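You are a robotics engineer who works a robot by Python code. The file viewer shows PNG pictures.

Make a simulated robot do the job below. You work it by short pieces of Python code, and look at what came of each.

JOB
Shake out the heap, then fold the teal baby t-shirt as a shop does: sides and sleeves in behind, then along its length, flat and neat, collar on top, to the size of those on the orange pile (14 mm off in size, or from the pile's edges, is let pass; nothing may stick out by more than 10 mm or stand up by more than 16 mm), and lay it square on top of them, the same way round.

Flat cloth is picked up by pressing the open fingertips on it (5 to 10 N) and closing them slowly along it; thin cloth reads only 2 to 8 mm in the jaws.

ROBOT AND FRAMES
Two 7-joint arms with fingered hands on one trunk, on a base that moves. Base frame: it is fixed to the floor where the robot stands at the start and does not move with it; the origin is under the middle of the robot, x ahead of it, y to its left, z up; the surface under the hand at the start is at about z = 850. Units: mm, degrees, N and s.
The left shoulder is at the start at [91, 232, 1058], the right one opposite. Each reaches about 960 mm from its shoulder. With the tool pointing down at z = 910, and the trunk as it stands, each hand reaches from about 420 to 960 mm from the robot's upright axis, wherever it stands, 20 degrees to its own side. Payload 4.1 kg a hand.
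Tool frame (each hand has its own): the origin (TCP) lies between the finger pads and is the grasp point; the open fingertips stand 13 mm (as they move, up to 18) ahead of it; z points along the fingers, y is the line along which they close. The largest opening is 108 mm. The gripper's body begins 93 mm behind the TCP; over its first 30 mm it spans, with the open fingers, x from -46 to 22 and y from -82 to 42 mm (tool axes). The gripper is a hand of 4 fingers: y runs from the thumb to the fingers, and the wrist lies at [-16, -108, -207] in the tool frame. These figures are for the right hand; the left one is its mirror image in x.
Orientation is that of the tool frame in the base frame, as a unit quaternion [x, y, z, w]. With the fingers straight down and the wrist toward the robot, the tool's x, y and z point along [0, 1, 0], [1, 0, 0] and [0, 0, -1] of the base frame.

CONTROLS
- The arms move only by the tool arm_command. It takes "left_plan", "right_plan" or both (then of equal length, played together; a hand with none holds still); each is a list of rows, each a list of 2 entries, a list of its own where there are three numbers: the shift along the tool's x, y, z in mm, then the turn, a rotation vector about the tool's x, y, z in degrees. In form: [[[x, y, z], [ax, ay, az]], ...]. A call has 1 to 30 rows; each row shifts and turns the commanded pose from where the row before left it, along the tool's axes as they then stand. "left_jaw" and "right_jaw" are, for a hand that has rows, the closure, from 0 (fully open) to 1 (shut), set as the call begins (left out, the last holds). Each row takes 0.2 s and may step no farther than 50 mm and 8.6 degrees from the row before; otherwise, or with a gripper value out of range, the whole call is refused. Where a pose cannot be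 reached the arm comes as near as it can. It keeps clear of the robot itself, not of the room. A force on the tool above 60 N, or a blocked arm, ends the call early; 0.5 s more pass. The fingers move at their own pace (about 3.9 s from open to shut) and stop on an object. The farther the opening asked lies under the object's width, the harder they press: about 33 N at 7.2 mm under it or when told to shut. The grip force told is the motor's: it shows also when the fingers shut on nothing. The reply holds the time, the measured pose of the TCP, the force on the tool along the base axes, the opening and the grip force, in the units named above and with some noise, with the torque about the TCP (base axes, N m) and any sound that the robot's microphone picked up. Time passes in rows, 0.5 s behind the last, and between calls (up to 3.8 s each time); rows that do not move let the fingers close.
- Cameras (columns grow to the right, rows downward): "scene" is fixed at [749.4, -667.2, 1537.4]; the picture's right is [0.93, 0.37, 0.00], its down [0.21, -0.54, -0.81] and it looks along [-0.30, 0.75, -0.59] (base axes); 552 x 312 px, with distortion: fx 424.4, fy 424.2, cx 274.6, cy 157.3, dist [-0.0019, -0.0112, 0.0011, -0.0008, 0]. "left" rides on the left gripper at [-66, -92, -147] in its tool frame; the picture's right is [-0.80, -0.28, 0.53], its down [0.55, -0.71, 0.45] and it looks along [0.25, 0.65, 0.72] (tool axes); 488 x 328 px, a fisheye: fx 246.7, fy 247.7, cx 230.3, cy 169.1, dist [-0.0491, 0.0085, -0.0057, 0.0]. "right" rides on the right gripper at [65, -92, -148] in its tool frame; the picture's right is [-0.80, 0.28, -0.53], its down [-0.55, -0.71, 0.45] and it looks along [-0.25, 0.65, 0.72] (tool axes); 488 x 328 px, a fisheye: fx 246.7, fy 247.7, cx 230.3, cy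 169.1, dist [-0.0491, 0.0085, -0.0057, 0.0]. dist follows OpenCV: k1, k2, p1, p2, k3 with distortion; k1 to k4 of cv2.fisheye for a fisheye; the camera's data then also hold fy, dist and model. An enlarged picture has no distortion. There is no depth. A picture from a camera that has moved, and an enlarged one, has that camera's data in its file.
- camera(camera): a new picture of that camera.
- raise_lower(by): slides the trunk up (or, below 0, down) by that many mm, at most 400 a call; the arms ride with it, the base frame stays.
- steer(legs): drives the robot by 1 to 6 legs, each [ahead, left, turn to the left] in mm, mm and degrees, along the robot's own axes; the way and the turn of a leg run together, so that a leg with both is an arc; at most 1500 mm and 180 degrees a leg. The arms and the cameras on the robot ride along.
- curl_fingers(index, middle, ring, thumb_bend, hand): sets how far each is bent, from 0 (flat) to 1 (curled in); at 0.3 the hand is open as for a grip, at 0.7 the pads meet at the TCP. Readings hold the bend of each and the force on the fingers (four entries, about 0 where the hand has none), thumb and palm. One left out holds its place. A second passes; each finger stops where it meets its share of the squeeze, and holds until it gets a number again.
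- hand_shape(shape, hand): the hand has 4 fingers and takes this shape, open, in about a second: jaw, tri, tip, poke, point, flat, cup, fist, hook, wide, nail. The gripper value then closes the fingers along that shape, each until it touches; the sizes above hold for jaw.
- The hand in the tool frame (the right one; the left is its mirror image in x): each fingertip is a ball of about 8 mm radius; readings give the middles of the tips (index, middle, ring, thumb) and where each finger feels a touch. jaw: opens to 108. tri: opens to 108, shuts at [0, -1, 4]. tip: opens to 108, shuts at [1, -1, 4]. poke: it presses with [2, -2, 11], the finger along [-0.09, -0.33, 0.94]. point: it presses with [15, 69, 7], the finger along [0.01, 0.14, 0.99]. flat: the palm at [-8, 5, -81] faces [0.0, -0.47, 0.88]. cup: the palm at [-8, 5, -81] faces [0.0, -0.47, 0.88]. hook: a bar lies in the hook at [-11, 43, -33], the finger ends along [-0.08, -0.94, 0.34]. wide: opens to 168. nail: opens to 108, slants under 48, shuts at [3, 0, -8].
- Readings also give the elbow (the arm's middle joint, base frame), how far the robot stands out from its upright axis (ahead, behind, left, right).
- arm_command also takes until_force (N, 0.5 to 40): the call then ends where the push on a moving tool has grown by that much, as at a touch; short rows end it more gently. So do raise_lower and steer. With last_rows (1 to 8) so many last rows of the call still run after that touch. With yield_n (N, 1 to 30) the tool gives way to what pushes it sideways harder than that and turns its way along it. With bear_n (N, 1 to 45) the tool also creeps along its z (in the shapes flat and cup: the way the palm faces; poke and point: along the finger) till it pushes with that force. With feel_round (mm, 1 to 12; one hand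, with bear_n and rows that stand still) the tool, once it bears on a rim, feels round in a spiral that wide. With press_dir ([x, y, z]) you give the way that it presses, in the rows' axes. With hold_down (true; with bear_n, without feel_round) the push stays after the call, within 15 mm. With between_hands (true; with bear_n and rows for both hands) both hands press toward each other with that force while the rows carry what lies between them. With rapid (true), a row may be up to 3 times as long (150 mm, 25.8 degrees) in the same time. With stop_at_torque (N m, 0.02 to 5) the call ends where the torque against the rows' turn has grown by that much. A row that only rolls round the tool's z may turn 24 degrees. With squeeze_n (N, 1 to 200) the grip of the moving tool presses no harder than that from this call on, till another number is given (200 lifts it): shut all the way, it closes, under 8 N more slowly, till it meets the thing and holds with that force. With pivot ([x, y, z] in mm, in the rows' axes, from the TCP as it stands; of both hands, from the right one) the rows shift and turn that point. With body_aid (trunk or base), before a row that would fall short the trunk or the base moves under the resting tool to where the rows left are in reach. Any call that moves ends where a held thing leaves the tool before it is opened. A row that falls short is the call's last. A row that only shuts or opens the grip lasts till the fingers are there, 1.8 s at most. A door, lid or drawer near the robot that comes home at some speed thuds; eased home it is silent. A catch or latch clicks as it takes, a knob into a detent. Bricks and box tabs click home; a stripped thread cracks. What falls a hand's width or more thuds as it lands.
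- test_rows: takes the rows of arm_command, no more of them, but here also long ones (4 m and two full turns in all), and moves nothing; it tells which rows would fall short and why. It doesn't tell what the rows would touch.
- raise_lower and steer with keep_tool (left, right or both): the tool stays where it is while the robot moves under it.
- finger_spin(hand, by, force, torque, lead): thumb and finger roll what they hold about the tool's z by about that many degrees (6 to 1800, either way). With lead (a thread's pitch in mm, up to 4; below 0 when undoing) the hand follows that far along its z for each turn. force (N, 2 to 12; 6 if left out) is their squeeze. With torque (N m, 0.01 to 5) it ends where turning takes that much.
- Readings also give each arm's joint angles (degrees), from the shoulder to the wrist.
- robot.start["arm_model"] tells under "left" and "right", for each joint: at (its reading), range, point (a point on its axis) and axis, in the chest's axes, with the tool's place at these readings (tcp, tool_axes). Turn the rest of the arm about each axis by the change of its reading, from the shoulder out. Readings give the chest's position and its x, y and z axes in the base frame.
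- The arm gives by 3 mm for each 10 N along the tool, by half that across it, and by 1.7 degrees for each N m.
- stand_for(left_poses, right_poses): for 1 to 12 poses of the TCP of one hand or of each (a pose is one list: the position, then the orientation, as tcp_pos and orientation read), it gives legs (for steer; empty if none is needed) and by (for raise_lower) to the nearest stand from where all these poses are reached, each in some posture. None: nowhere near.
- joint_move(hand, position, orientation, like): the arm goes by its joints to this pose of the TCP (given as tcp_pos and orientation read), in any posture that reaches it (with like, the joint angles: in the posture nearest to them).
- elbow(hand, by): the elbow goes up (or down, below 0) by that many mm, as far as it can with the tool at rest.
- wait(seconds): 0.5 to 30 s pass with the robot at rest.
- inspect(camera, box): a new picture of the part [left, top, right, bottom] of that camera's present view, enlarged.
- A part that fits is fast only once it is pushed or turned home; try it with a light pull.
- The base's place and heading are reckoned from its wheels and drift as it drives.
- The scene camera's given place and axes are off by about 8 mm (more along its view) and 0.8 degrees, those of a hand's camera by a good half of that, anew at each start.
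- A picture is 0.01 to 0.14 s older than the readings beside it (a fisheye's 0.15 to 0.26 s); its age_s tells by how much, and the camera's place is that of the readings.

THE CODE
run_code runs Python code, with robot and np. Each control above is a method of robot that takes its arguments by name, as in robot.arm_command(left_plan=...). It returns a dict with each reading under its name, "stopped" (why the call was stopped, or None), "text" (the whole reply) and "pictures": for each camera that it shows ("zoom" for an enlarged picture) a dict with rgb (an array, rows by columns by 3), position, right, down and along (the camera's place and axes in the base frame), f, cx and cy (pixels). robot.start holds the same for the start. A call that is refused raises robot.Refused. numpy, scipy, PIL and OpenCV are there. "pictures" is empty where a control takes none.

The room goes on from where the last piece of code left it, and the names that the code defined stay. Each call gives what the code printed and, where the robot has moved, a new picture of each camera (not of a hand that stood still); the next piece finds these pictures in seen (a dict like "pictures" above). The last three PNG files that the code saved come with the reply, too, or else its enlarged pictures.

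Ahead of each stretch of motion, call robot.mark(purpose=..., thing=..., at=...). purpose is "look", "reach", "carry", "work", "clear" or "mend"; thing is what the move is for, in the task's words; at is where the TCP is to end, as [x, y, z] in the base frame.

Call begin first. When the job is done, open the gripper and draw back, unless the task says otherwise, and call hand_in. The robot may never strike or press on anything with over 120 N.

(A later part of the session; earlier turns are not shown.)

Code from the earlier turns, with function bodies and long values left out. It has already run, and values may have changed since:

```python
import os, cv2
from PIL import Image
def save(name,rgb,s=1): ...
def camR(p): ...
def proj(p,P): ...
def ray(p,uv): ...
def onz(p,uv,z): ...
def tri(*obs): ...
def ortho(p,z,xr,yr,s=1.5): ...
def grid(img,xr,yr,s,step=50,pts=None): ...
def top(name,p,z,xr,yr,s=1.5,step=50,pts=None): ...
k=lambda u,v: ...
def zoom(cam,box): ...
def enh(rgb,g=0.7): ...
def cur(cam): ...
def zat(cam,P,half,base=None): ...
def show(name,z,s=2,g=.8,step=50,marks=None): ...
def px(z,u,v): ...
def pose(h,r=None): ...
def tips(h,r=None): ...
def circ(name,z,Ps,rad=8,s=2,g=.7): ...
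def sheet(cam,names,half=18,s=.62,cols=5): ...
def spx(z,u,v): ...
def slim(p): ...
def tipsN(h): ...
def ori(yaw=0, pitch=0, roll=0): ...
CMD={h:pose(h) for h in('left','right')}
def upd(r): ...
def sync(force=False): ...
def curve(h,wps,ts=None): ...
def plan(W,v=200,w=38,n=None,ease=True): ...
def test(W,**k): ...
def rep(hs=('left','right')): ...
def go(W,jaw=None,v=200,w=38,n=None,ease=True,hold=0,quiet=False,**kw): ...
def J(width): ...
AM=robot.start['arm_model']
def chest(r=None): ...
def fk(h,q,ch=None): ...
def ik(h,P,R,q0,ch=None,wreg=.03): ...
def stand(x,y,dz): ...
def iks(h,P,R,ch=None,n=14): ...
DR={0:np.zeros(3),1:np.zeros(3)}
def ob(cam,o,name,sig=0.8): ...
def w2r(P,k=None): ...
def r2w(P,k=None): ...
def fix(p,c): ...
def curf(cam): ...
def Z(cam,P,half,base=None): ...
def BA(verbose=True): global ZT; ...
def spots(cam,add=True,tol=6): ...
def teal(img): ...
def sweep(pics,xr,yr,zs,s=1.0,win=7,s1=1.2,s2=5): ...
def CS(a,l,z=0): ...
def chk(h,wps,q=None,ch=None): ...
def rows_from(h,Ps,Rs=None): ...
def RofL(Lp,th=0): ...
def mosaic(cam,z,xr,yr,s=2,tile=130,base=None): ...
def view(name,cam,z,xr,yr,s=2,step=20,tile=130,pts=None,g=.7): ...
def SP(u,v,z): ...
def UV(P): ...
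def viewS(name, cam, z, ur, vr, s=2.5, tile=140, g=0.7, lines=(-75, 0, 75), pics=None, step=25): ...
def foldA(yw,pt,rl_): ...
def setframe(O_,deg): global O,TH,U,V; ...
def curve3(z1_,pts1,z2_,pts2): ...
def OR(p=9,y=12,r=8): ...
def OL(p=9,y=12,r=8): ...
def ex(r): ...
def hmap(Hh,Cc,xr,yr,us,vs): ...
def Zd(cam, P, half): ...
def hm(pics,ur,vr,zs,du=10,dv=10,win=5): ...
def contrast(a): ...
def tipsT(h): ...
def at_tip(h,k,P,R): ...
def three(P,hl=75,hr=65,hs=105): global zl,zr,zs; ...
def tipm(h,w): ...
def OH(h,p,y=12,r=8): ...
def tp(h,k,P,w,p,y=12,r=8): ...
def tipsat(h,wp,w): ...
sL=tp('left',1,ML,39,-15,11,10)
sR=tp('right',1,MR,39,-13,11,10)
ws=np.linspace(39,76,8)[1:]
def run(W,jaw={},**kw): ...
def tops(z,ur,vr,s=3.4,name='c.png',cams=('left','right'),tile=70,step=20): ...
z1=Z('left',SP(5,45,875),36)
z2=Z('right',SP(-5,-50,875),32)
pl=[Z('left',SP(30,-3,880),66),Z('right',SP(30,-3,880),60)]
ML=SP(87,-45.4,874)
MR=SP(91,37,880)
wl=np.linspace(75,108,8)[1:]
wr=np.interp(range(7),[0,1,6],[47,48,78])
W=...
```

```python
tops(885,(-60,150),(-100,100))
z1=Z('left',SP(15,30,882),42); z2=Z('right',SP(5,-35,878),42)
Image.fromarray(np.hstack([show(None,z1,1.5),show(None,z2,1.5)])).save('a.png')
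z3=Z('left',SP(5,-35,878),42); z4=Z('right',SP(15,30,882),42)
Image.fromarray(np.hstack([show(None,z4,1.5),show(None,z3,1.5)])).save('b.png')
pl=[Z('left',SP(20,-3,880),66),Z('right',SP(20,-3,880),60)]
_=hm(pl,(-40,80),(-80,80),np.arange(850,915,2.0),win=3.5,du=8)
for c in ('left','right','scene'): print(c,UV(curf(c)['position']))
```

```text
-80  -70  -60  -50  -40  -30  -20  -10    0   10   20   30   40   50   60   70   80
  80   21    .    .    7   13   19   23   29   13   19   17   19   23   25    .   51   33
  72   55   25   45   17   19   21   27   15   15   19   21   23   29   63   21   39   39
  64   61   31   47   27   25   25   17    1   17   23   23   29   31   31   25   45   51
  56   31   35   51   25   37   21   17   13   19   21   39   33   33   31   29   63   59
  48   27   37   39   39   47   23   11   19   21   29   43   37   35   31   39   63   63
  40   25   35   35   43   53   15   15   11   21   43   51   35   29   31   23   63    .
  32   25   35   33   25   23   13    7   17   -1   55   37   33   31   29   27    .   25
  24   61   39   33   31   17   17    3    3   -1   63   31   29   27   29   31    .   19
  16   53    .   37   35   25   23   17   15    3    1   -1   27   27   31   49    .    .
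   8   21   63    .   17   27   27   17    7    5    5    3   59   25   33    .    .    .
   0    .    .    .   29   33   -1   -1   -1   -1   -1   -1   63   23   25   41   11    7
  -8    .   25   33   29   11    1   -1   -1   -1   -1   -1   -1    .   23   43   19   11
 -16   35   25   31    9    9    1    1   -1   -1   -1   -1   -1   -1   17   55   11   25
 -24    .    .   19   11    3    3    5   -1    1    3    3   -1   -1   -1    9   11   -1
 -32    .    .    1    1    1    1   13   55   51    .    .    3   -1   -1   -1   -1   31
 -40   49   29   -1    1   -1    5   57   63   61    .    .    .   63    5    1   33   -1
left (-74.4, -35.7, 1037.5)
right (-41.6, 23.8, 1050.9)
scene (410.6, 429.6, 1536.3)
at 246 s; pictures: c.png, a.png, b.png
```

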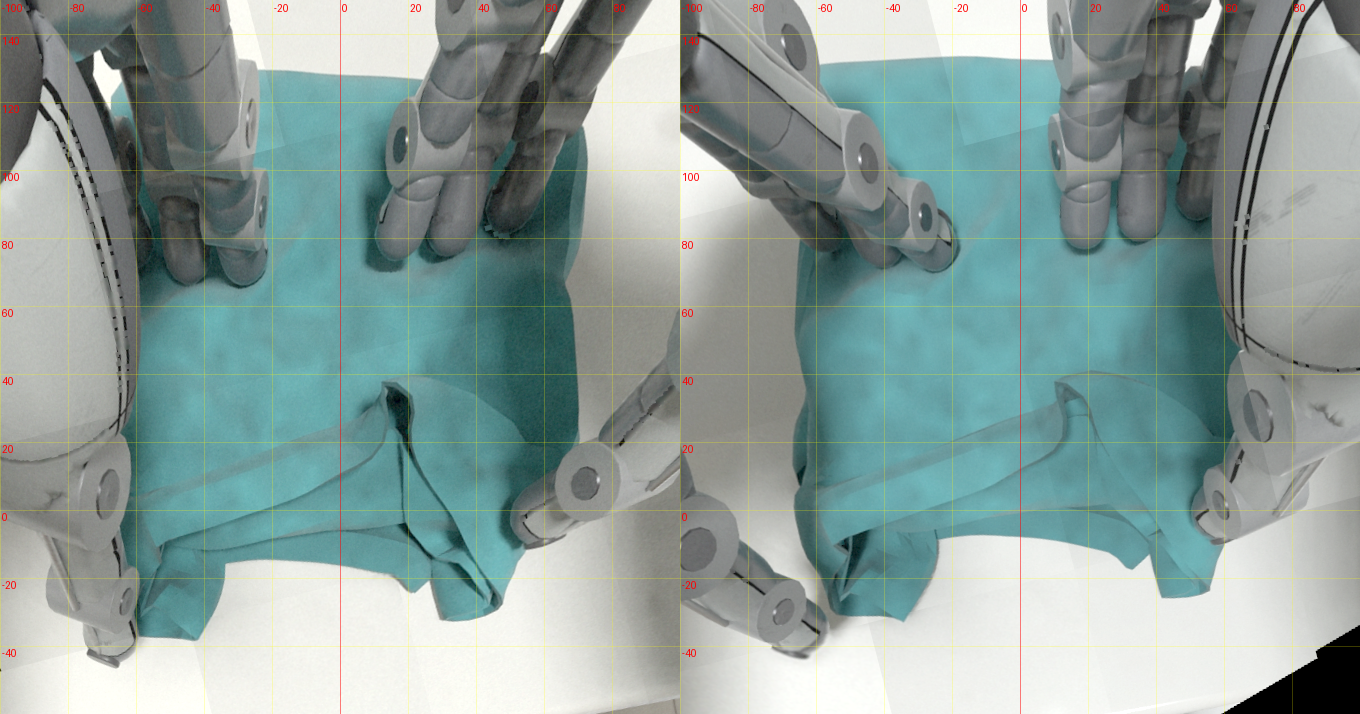

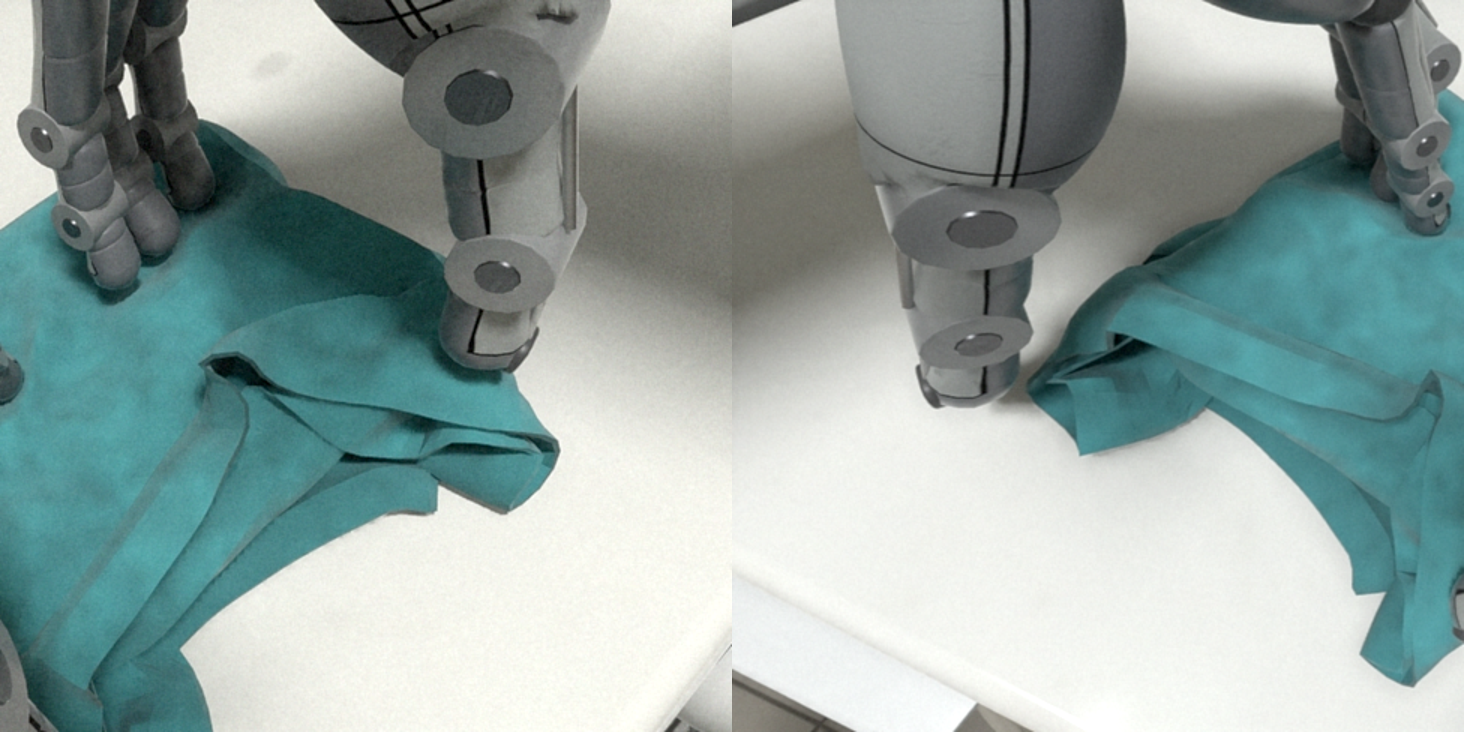

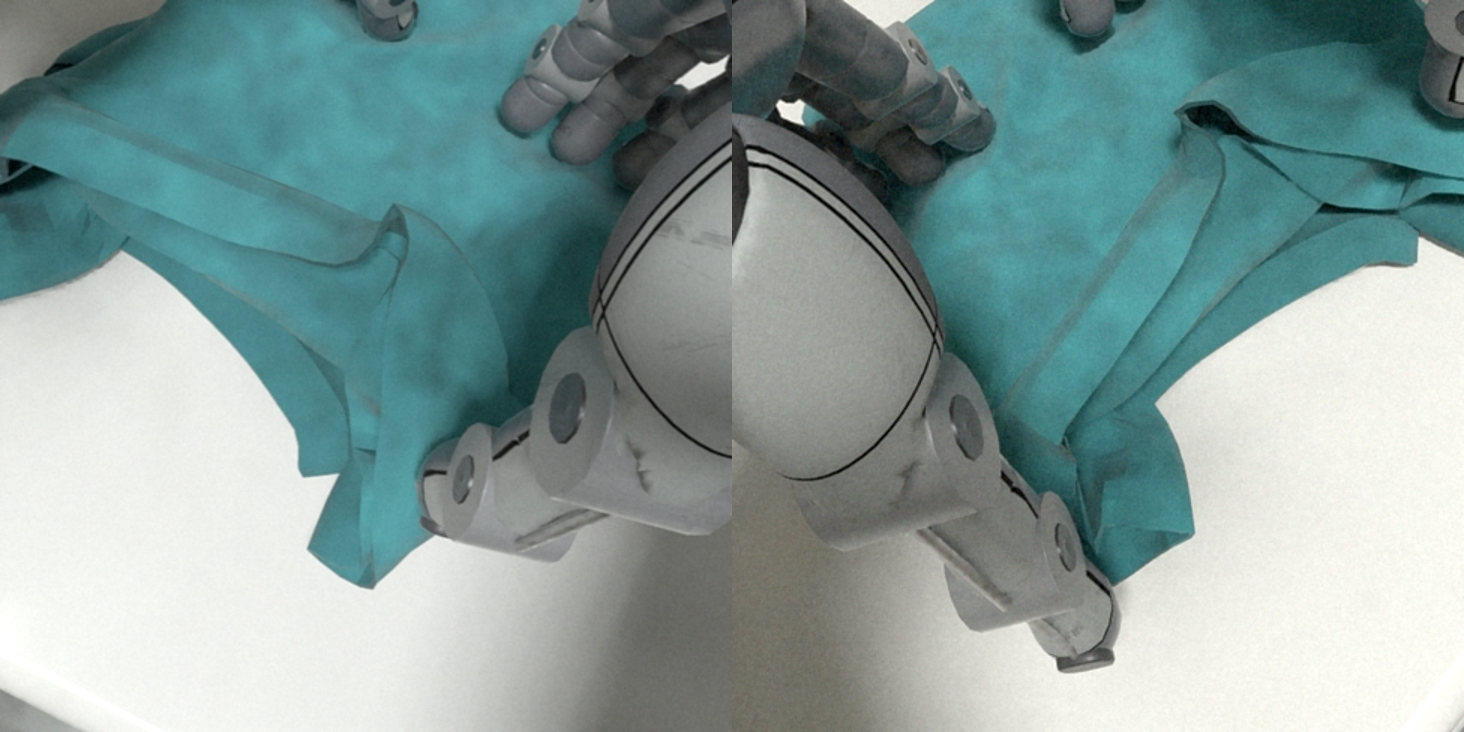

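```python
sync(True)
w=80
path=[((86,32,896),-5,17,7),((58,6,895),-8,25,0),((50,7,884),-10,27,-2),((30,21,884),-10,27,-2),((18,31,890),-8,27,-2)]
W={'right':[tp('right',1,SP(*P),w,p,y,r_) for P,p,y,r_ in path]}
for wp in W['right']: print(tipsat('right',wp,w))
test(W)
```

```text
[(80.6, 14.4, 898.0), (86.0, 32.0, 896.0), (91.8, 49.7, 897.4), (-6.6, 56.9, 906.4)]
[(50.1, -10.7, 894.7), (58.0, 6.0, 895.0), (66.2, 22.4, 898.7), (-30.2, 42.1, 909.9)]
[(41.6, -9.4, 883.1), (50.0, 7.0, 884.0), (58.8, 22.9, 888.3), (-36.6, 45.3, 902.0)]
[(21.6, 4.6, 883.1), (30.0, 21.0, 884.0), (38.8, 36.9, 888.3), (-56.6, 59.3, 902.0)]
[(9.6, 14.6, 889.1), (18.0, 31.0, 890.0), (26.7, 46.9, 894.3), (-69.1, 69.7, 904.7)]
5 rows: every row is in reach
right fingertips at the last pose, as now bent (base frame): [[464.0, -163.0, 888.0], [468.0, -180.0, 888.0], [473.0, -197.0, 894.0], [374.0, -196.0, 904.0]]
at 246 s; pictures: scene
```

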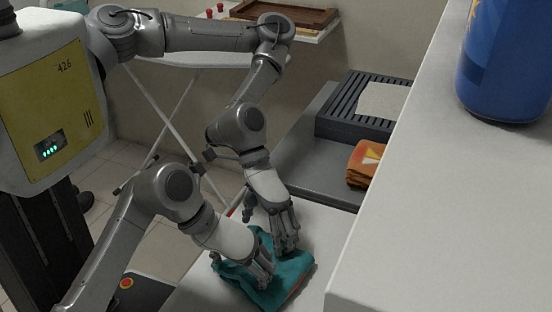

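```python
robot.mark(purpose='mend',thing='teal baby t-shirt',at=W['right'][-1][0].tolist())
r=go({'right':W['right'][:3]},v=70,quiet=True)
r=go({'right':W['right'][3:]},v=40)
for h in ('left','right'): print(h,[UV(t) for t in tips(h)])
three(SP(10,10,882),62,55,80)
```

```text
["right joints allow a turn about the tool's z of: [20.0, -220.0]"]
t 249.6 err {'right': 1.2}
right [ 420.2 -181.1  899.7] F [0.5, 0.6, 0.3] w 81.6 g 0.0 ff [0.0, 0.0, 0.0, 0.0, 0.0, 0.1] elb [380.0, -535.0, 1036.0] q [58, 36, -71, 142, 38, -106, 91]
["right joints allow a turn about the tool's z of: [40.0, -210.0]"]
left [(83.1, -28.0, 877.4), (87.4, -46.4, 874.6), (92.1, -64.2, 873.5), (-33.4, -69.1, 876.7)]
right [(9.9, 15.7, 888.5), (17.2, 32.2, 888.3), (25.6, 47.3, 894.2), (-69.4, 69.8, 903.3)]
at 250 s; pictures: scene, right, a.png, b.png
```

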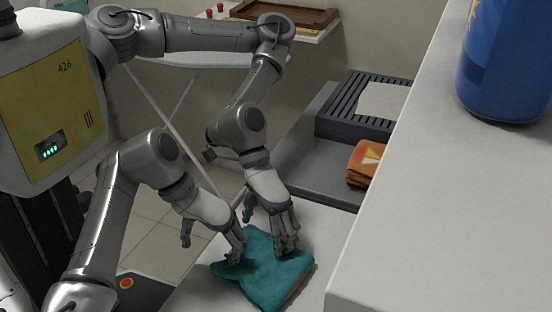

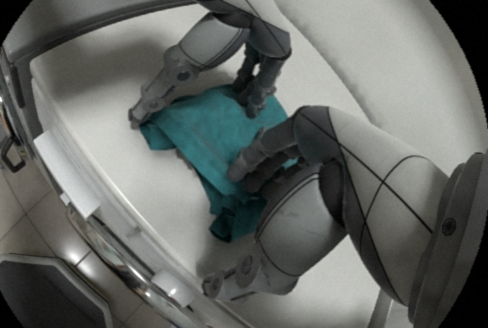

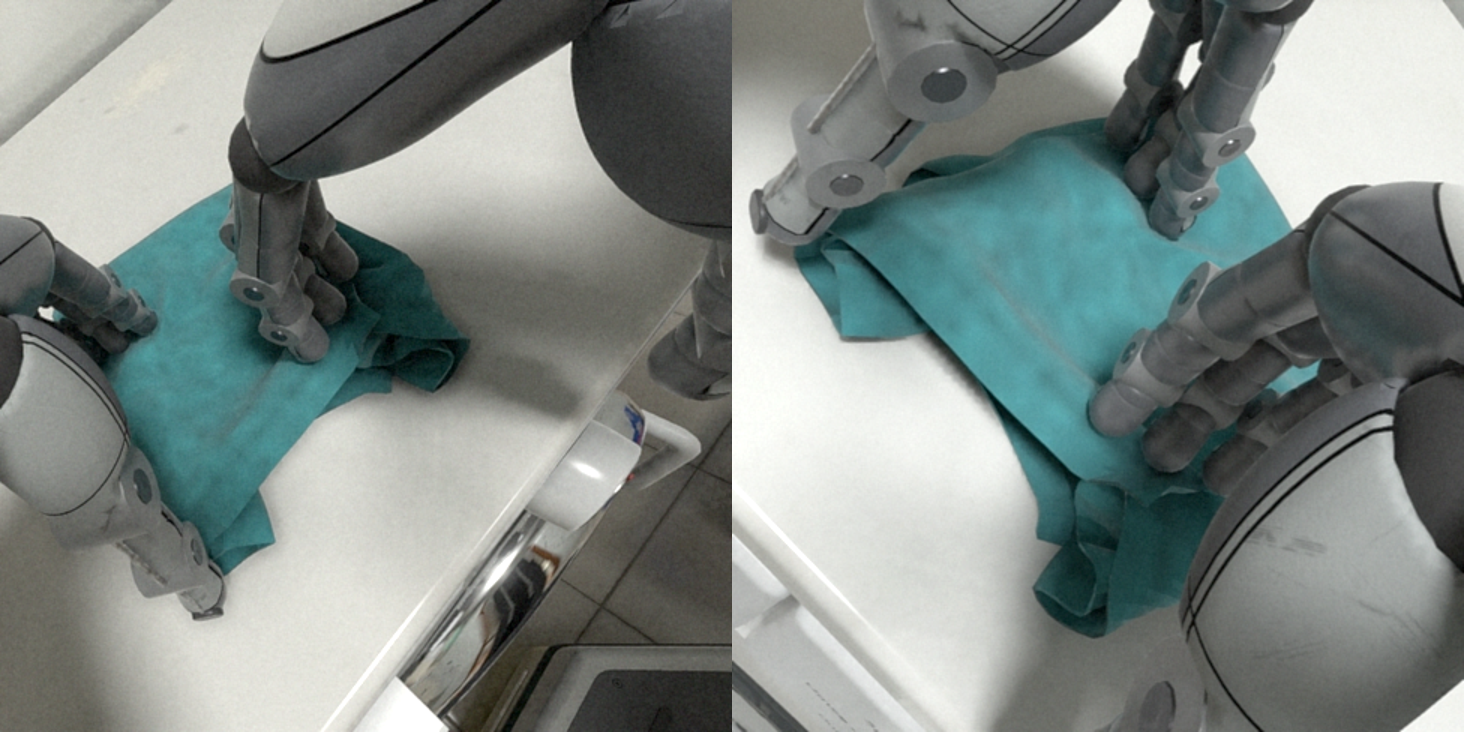

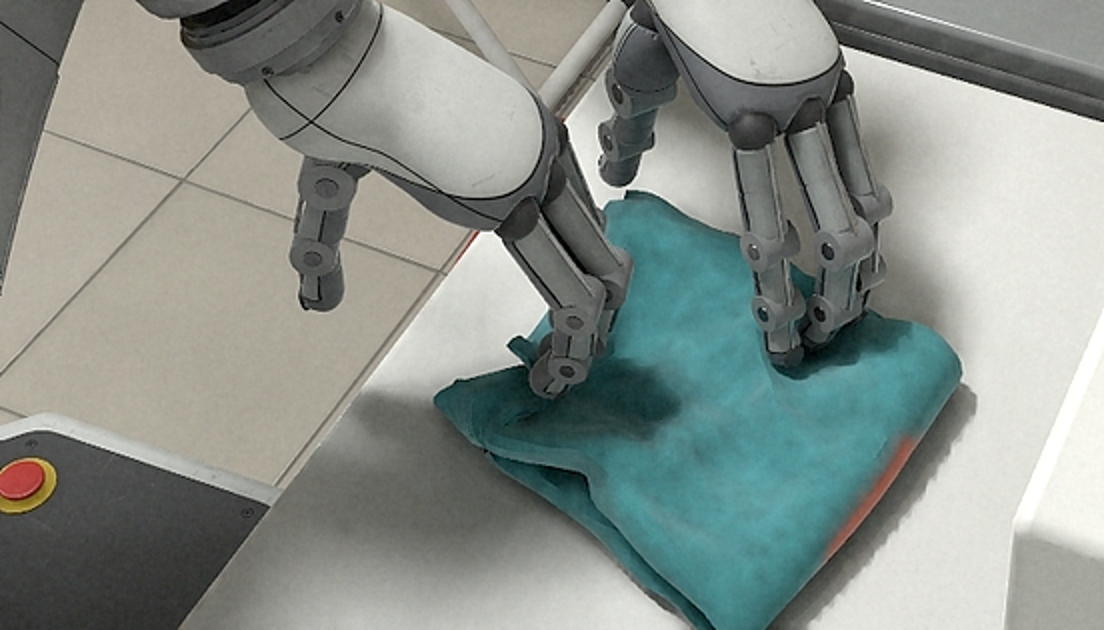

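```python
tops(875,(-60,110),(-100,100))
z1=Z('left',SP(0,40,875),34); z2=Z('right',SP(-2,38,875),30); z3=Z('scene',SP(5,45,875),40)
Image.fromarray(np.hstack([show(None,z1,1.5),show(None,z2,1.5)])).save('a.png'); show('b.png',z3,1.8)
path=[((0,45,883),-8,27,0),((-20,60,875),-8,25,3),((-42,72,868),-8,24,5)]
W={'right':[tp('right',1,SP(*P),w,p,y,r_) for P,p,y,r_ in path]}
test(W)
```

```text
2 rows: right hand would fall short: row 1, 2 (row 1: joint 4, 6 at its end (1 is at the shoulder); short by 11.0 mm and 1.0 degrees; another posture of the arm reaches the last pose; with body_aid the robot looks for a place from which the rows are in reach)
right fingertips at the last pose, as now bent (base frame): [[397.0, -187.0, 868.0], [400.0, -205.0, 866.0], [404.0, -222.0, 870.0], [306.0, -217.0, 882.0]]
at 250 s; pictures: scene, c.png, a.png, b.png
```

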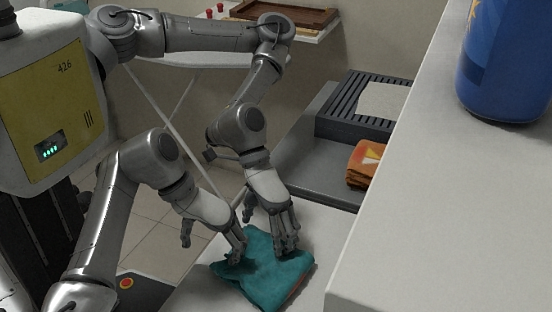

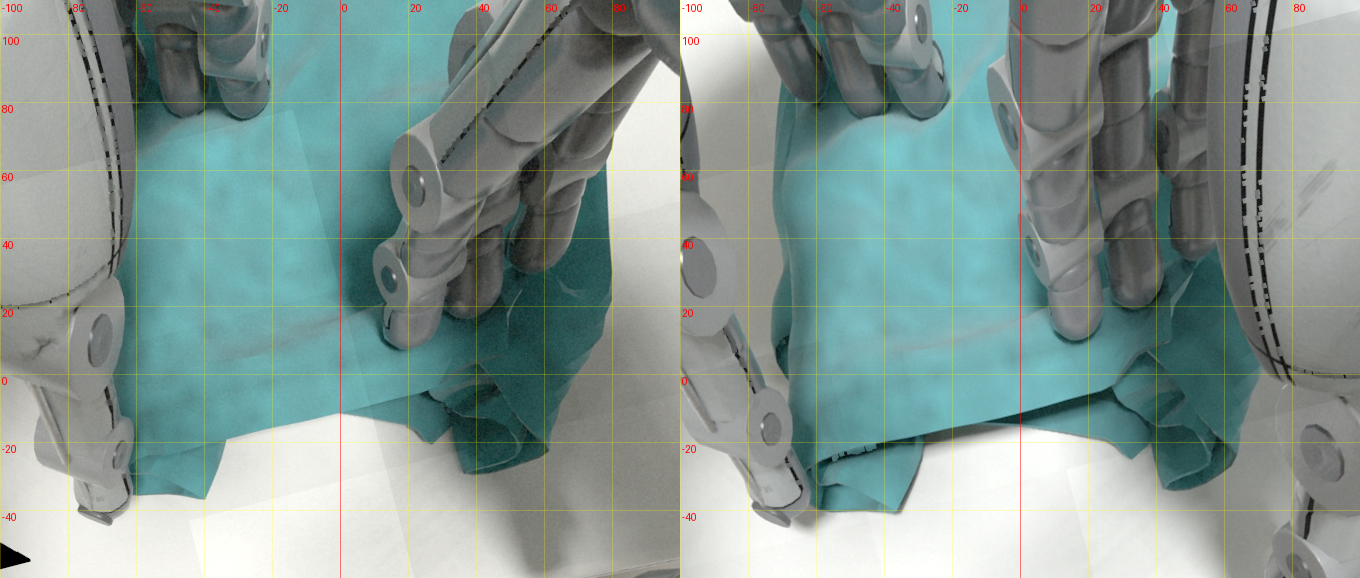

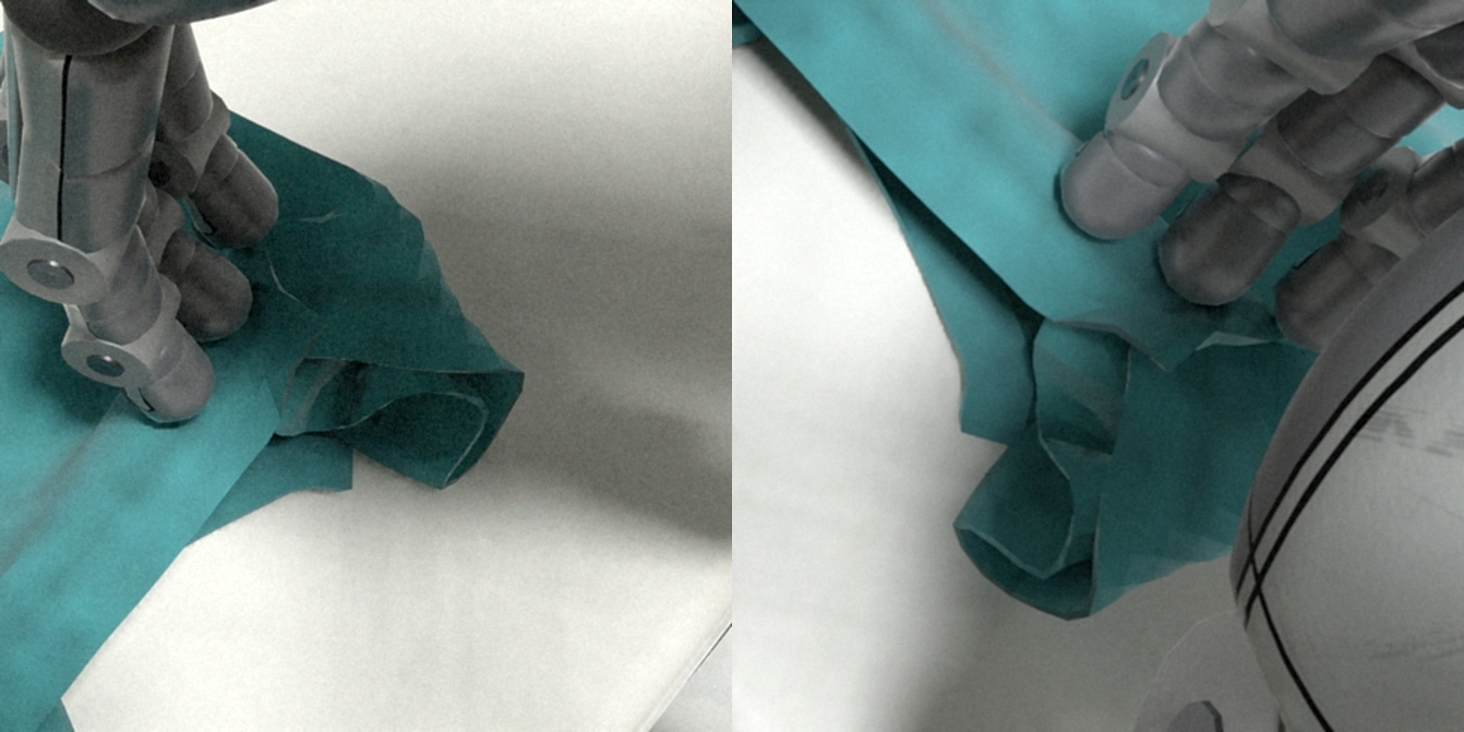

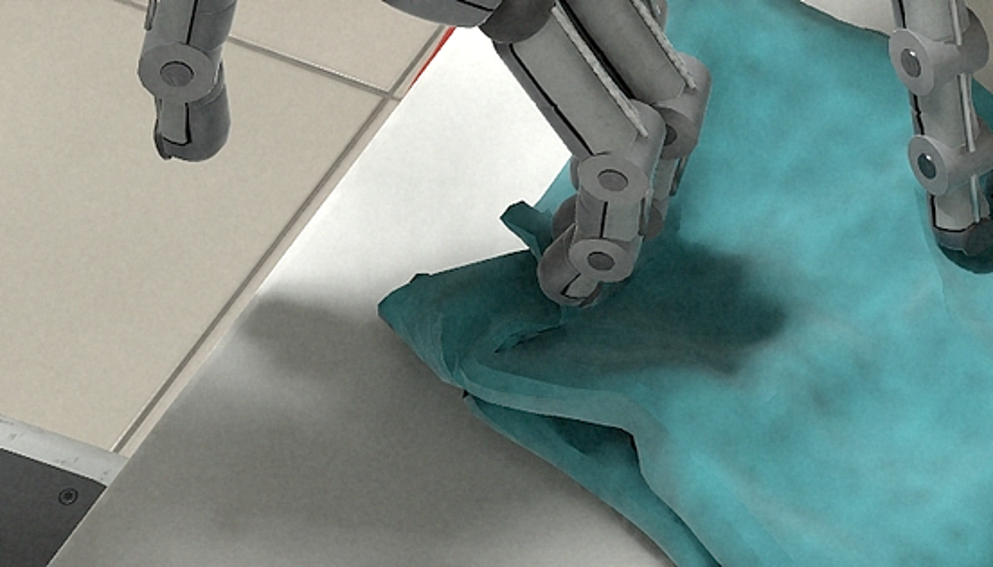

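```python
print([l for l in r['text'].split('\n') if l.startswith(('robot x','stands','trunk','chest'))])
view('a.png','right',851.3,(320,500),(-300,40),s=3,tile=90)
z1=Z('right',[375,-130,830],110); show('b.png',z1,1.8)
z2=Z('scene',[385,-100,830],130); show('c.png',z2,1.8)
```

```text
['trunk travel left (down, up): [-685.0, 255.0]', 'robot x, y, heading: [-32.0, -152.1, 0.1]', 'stands out: [610.0, 290.0, 550.0, 450.0]', 'chest position: [-25.7, -152.0, 1177.9]', 'chest axes: [[1.0, 0.0049, -0.0039], [-0.0049, 1.0, -0.0003], [0.0039, 0.0003, 1.0]]']
at 250 s; pictures: a.png, b.png, c.png
```

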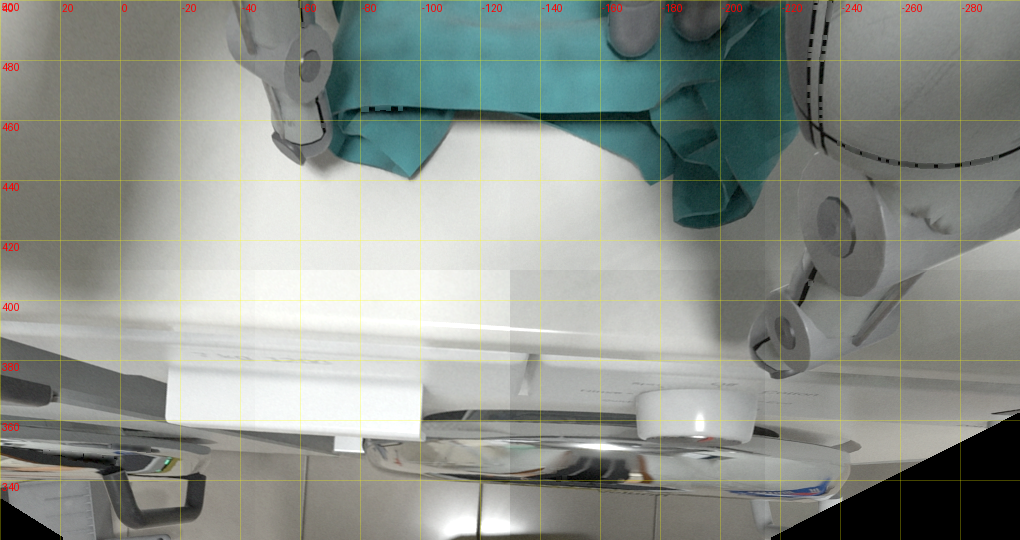

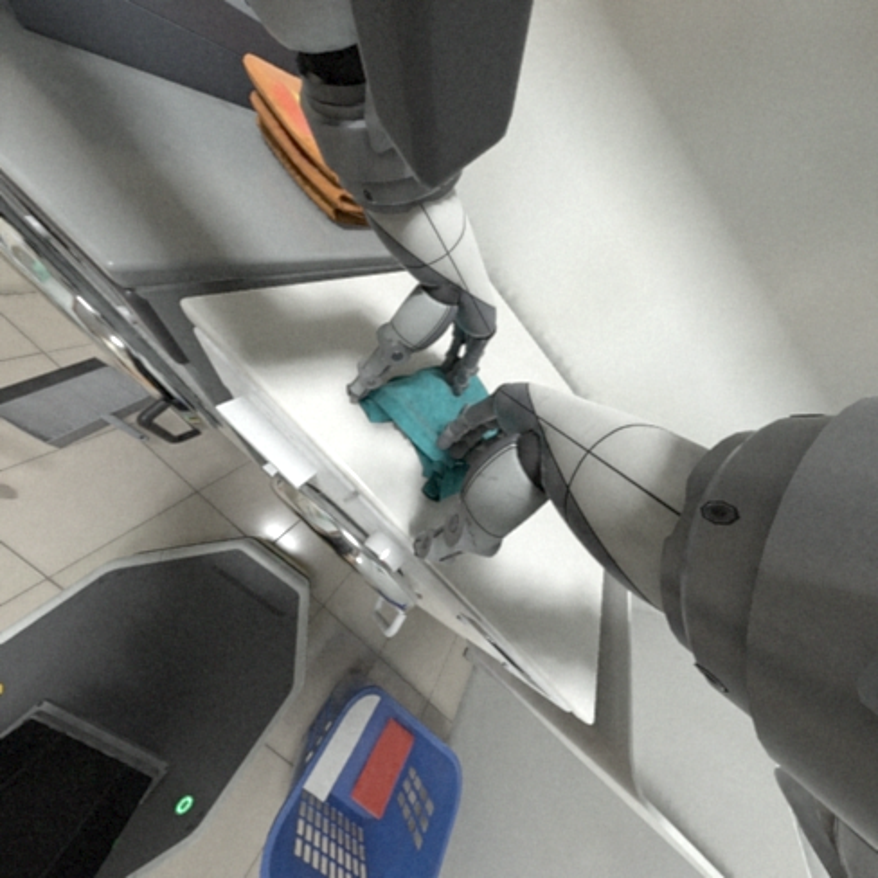

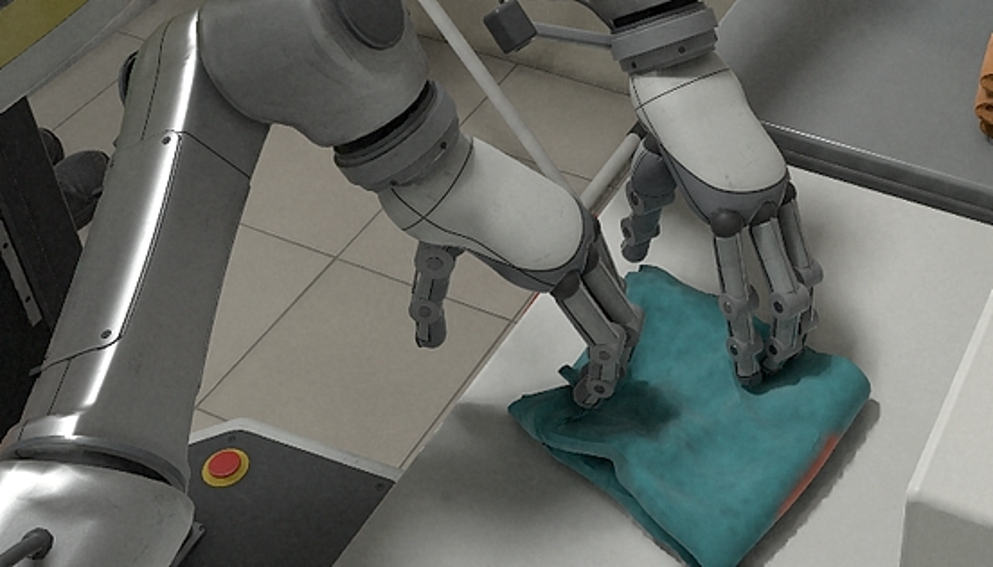

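```python
print(AM['right']['range'],AM['left']['range'])
for bx,dz in ((-32,150),(-130,150),(-190,150),(-190,80),(-240,80)):
    print('stand',bx,dz)
    ch=stand(bx,-152,dz)
    for h,sg in (('right',1),('left',-1)):
        y=-150-sg*56
        wps=[((400,y,880),ori(-3.4+sg*14,-5,sg*6)),((400,y,862),ori(-3.4+sg*12,25,sg*8)),((395,y,855),ori(-3.4+sg*12,50,sg*8)),((500,y,980),ori(-3.4+sg*12,20,sg*8)),((560,y,880),ori(-3.4+sg*12,0,sg*8))]
        chk(h,wps,ch=ch)
s_=curf('scene'); print(onz(s_,(85,200),30))
```

```text
[[-66.0, 170.0], [-23.0, 147.0], [-147.0, 147.0], [2.0, 144.0], [-164.0, 164.0], [-115.0, 115.0], [-172.0, 172.0]] [[-66.0, 170.0], [-23.0, 147.0], [-147.0, 147.0], [2.0, 144.0], [-164.0, 164.0], [-115.0, 115.0], [-172.0, 172.0]]
stand -32 150
   right [ 400 -206  880] [  35   33  -59  144   22 -107   76] e 0.3 mg 0 elb [ 276. -553.  924.]
   right [ 400 -206  862] [ 14  31 -69 139 -32 -85  72] e 0.1 mg 5 elb [ 145. -561.  856.]
   right [ 395 -206  855] [  9  35 -75 124 -69 -72  96] e 0.0 mg 20 elb [ 106. -586.  859.]
   right [ 500 -206  980] [  35   28  -50  140    1 -100   65] e 0.1 mg 4 elb [ 286. -525.  917.]
   right [ 560 -206  880] [ 40  32 -50 121  25 -88  65] e 0.0 mg 23 elb [ 310. -543.  951.]
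   left [400 -94 880] [  96   49 -125  144   19  -61  126] e 0.4 mg 0 elb [ 397.  248. 1275.]
   left [400 -94 862] [  57   47 -112  141  -26  -90  116] e 0.1 mg 3 elb [ 339.  303. 1054.]
   left [395 -94 855] [  34   44 -101  126  -63  -87  112] e 0.0 mg 18 elb [243. 313. 945.]
   left [500 -94 980] [ 67  56 -86 143   9 -78 102] e 0.1 mg 1 elb [ 348.  327. 1142.]
   left [560 -94 880] [ 68  51 -86 122  34 -61  89] e 0.0 mg 22 elb [ 368.  300. 1135.]
stand -130 150
   right [ 400 -206  880] [ 55  45 -70 131  35 -83  85] e 0.0 mg 13 elb [ 250. -593. 1054.]
   right [ 400 -206  862] [ 37  42 -77 130 -17 -80  92] e 0.0 mg 14 elb [ 176. -599.  958.]
   right [ 395 -206  855] [ 28  39 -81 117 -56 -76 106] e 0.0 mg 27 elb [ 126. -592.  912.]
   right [ 500 -206  980] [ 57  46 -66 126  14 -79  87] e 0.0 mg 18 elb [ 256. -593. 1067.]
   right [ 560 -206  880] [ 60  40 -67 104  38 -67  73] e 0.0 mg 40 elb [ 278. -555. 1066.]
   left [400 -94 880] [ 70  52 -88 131  37 -67  90] e 0.0 mg 13 elb [ 270.  303. 1145.]
   left [400 -94 862] [ 47  50 -87 130 -16 -72 101] e 0.0 mg 14 elb [ 204.  324. 1022.]
   left [395 -94 855] [ 35  45 -88 118 -55 -72 114] e 0.0 mg 26 elb [153. 316. 955.]
   left [500 -94 980] [ 67  54 -80 126  16 -64  95] e 0.0 mg 18 elb [ 259.  317. 1144.]
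   left [560 -94 880] [ 70  46 -82 104  44 -53  76] e 0.0 mg 40 elb [ 291.  266. 1135.]
stand -190 150
   right [ 400 -206  880] [ 57  44 -68 120  39 -78  78] e 0.0 mg 24 elb [ 202. -580. 1061.]
   right [ 400 -206  862] [ 40  41 -72 122 -12 -73  90] e 0.0 mg 22 elb [ 131. -592.  966.]
   right [ 395 -206  855] [ 31  38 -76 110 -52 -69 108] e 0.0 mg 34 elb [  87. -584.  920.]
   right [ 500 -206  980] [ 60  45 -66 116  18 -71  85] e 0.0 mg 28 elb [ 209. -581. 1082.]
   right [ 560 -206  880] [ 64  36 -67  90  43 -62  66] e 0.0 mg 53 elb [ 236. -526. 1078.]
   left [400 -94 880] [ 72  50 -86 121  43 -61  83] e 0.0 mg 23 elb [ 220.  289. 1153.]
   left [400 -94 862] [ 48  48 -82 122 -11 -64  98] e 0.0 mg 22 elb [ 154.  317. 1026.]
   left [395 -94 855] [ 36  44 -81 111 -52 -64 115] e 0.0 mg 33 elb [106. 308. 959.]
   left [500 -94 980] [ 70  52 -80 116  20 -57  91] e 0.1 mg 28 elb [ 212.  301. 1150.]
   left [560 -94 880] [ 73  41 -82  90  51 -48  67] e 0.0 mg 54 elb [ 247.  234. 1139.]
stand -190 80
   right [ 400 -206  880] [ 64  46 -64 124  48 -82  79] e 0.0 mg 20 elb [ 216. -583. 1037.]
   right [ 400 -206  862] [ 47  44 -70 129  -3 -80  89] e 0.0 mg 15 elb [ 162. -596.  938.]
   right [ 395 -206  855] [ 36  40 -75 120 -43 -75 100] e 0.0 mg 24 elb [ 113. -590.  877.]
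   right [ 500 -206  980] [ 65  45 -60 118  26 -76  81] e 0.0 mg 26 elb [ 221. -577. 1042.]
   right [ 560 -206  880] [ 67  38 -62  93  48 -69  64] e 0.0 mg 46 elb [ 244. -528. 1036.]
   left [400 -94 880] [ 79  54 -83 124  52 -64  82] e 0.0 mg 20 elb [ 220.  294. 1132.]
   left [400 -94 862] [ 56  52 -81 129  -2 -69  98] e 0.0 mg 15 elb [ 174.  323. 1005.]
   left [395 -94 855] [ 42  47 -81 121 -43 -69 109] e 0.0 mg 23 elb [129. 318. 923.]
   left [500 -94 980] [ 73  54 -73 118  30 -61  85] e 0.1 mg 26 elb [ 214.  303. 1109.]
   left [560 -94 880] [ 75  43 -75  94  57 -56  62] e 0.0 mg 50 elb [ 247.  241. 1092.]
stand -240 80
   right [ 400 -206  880] [ 65  44 -63 114  50 -79  72] e 0.0 mg 30 elb [ 175. -567. 1037.]
   right [ 400 -206  862] [ 48  42 -66 121   0 -74  86] e 0.0 mg 23 elb [ 119. -585.  938.]
   right [ 395 -206  855] [ 37  39 -70 113 -41 -68 100] e 0.0 mg 31 elb [  73. -581.  878.]
   right [ 500 -206  980] [ 66  42 -59 108  28 -71  76] e 0.0 mg 36 elb [ 181. -559. 1041.]
   right [ 560 -206  880] [ 69  33 -60  80  50 -65  56] e 0.0 mg 50 elb [ 207. -493. 1038.]
   left [400 -94 880] [ 79  51 -83 115  56 -61  75] e 0.0 mg 29 elb [ 180.  278. 1131.]
   left [400 -94 862] [ 56  50 -76 121   2 -63  93] e 0.0 mg 23 elb [130. 313. 999.]
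   left [395 -94 855] [ 41  45 -75 113 -41 -61 108] e 0.0 mg 31 elb [ 83. 308. 916.]
   left [500 -94 980] [ 73  50 -71 108  33 -57  79] e 0.1 mg 36 elb [ 176.  284. 1100.]
   left [560 -94 880] [ 76  37 -71  80  61 -55  52] e 0.0 mg 60 elb [ 210.  205. 1082.]
[-805.68432214  531.53986167   30.        ]
at 250 s; pictures: none, as the robot has not moved
```

```python
robot.mark(purpose='mend',thing='teal baby t-shirt',at=pose('right')[0].tolist())
r=upd(robot.steer(legs=[[-120,0,0]],keep_tool='both'))
print(r['stopped']); rep(); ex(r); print([l for l in r['text'].split('\n') if l.startswith(('robot x','chest p'))])
STAND=2; DR[2]=DR[1].copy(); sync(True)
spots('left'); spots('right')
for h in ('left','right'): print(h,[UV(t) for t in tips(h)])
three(SP(10,10,882),62,55,80)
```

```text
None
left [ 495.7 -102.2  879.2] F [0.3, -0.5, -0.1] w 104.7 g 0.1 ff [0.0, 0.0, 0.1, 0.1, 0.0, 0.1] elb [261.0, 289.0, 1157.0] q [73, 50, -88, 112, 45, -45, 72]
right [ 420.7 -179.7  900.1] F [0.9, 0.1, 0.4] w 81.6 g 0.1 ff [0.0, 0.1, 0.0, 0.1, 0.0, 0.0] elb [271.0, -534.0, 1062.0] q [61, 37, -67, 122, 42, -93, 77]
[]
['robot x, y, heading: [-151.7, -153.5, 0.5]', 'chest position: [-145.0, -152.1, 1178.9]']
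left [('spotB', [-0.8, 1.9]), ('spotE', [0.2, 1.5])]
right []
left [(82.8, -29.0, 877.2), (87.1, -47.4, 874.4), (91.9, -65.2, 873.3), (-33.6, -70.1, 876.5)]
right [(10.0, 14.2, 888.8), (17.3, 30.7, 888.7), (25.7, 45.8, 894.6), (-69.2, 68.3, 903.8)]
at 253 s; pictures: scene, a.png, b.png
```

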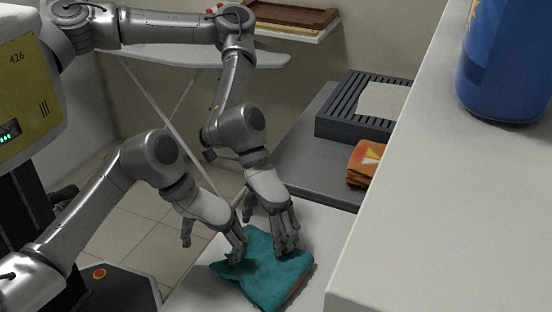

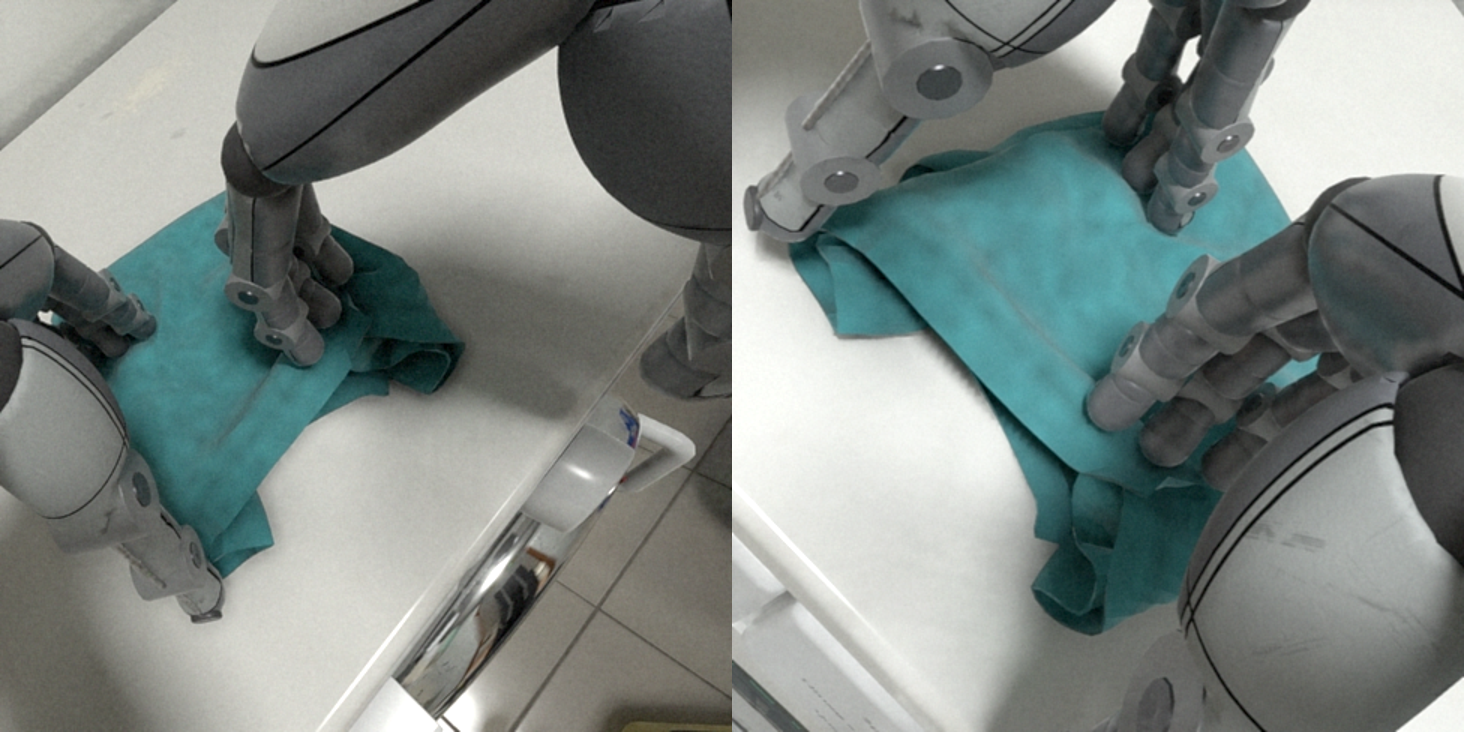

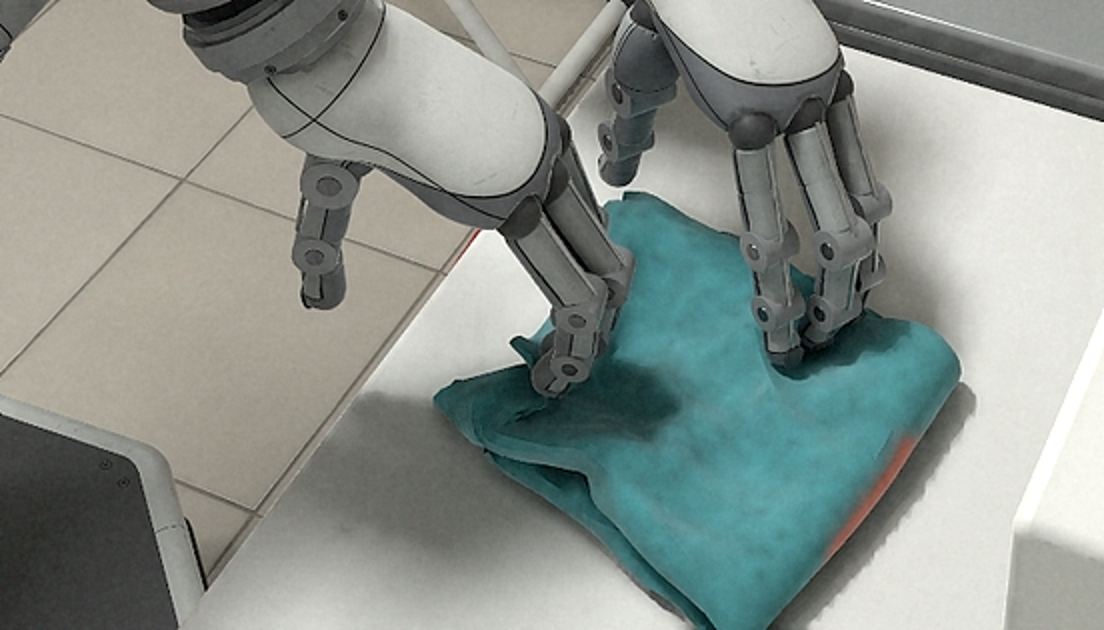

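```python
DR[2]=DR[1]+[.3,-1.7,0]
path=[((15,33,883),-8,27,0),((0,46,877),-8,26,2),((-18,60,869),-8,25,4),((-32,70,866),-8,24,5)]
W={'right':[tp('right',1,SP(*P),w,p,y,r_) for P,p,y,r_ in path]}
test(W)
robot.mark(purpose='mend',thing='teal baby t-shirt',at=W['right'][2][0].tolist())
r=go({'right':W['right'][:3]},v=40)
for h in ('left','right'): print(h,[UV(t) for t in tips(h)])
three(SP(0,15,875),62,50,80)
```

```text
2 rows: every row is in reach
right fingertips at the last pose, as now bent (base frame): [[407.0, -187.0, 867.0], [410.0, -205.0, 865.0], [414.0, -222.0, 869.0], [316.0, -217.0, 881.0]]
t 254.8 err {'right': 0.6}
right [ 378.9 -199.3  880.3] F [1.8, 0.1, 1.1] w 81.9 g 0.1 ff [0.0, 0.1, 0.0, 0.0, 0.1, 0.0] elb [237.0, -573.0, 1032.0] q [54, 42, -65, 130, 38, -91, 82]
["right joints allow a turn about the tool's z of: [70.0, -230.0]"]
left [(82.6, -28.7, 877.6), (86.9, -47.1, 874.8), (91.6, -64.9, 873.8), (-33.9, -69.8, 876.8)]
right [(-25.0, 44.0, 870.1), (-18.4, 60.6, 867.9), (-10.3, 76.5, 872.0), (-105.5, 96.6, 883.4)]
at 255 s; pictures: scene, right, a.png, b.png
```

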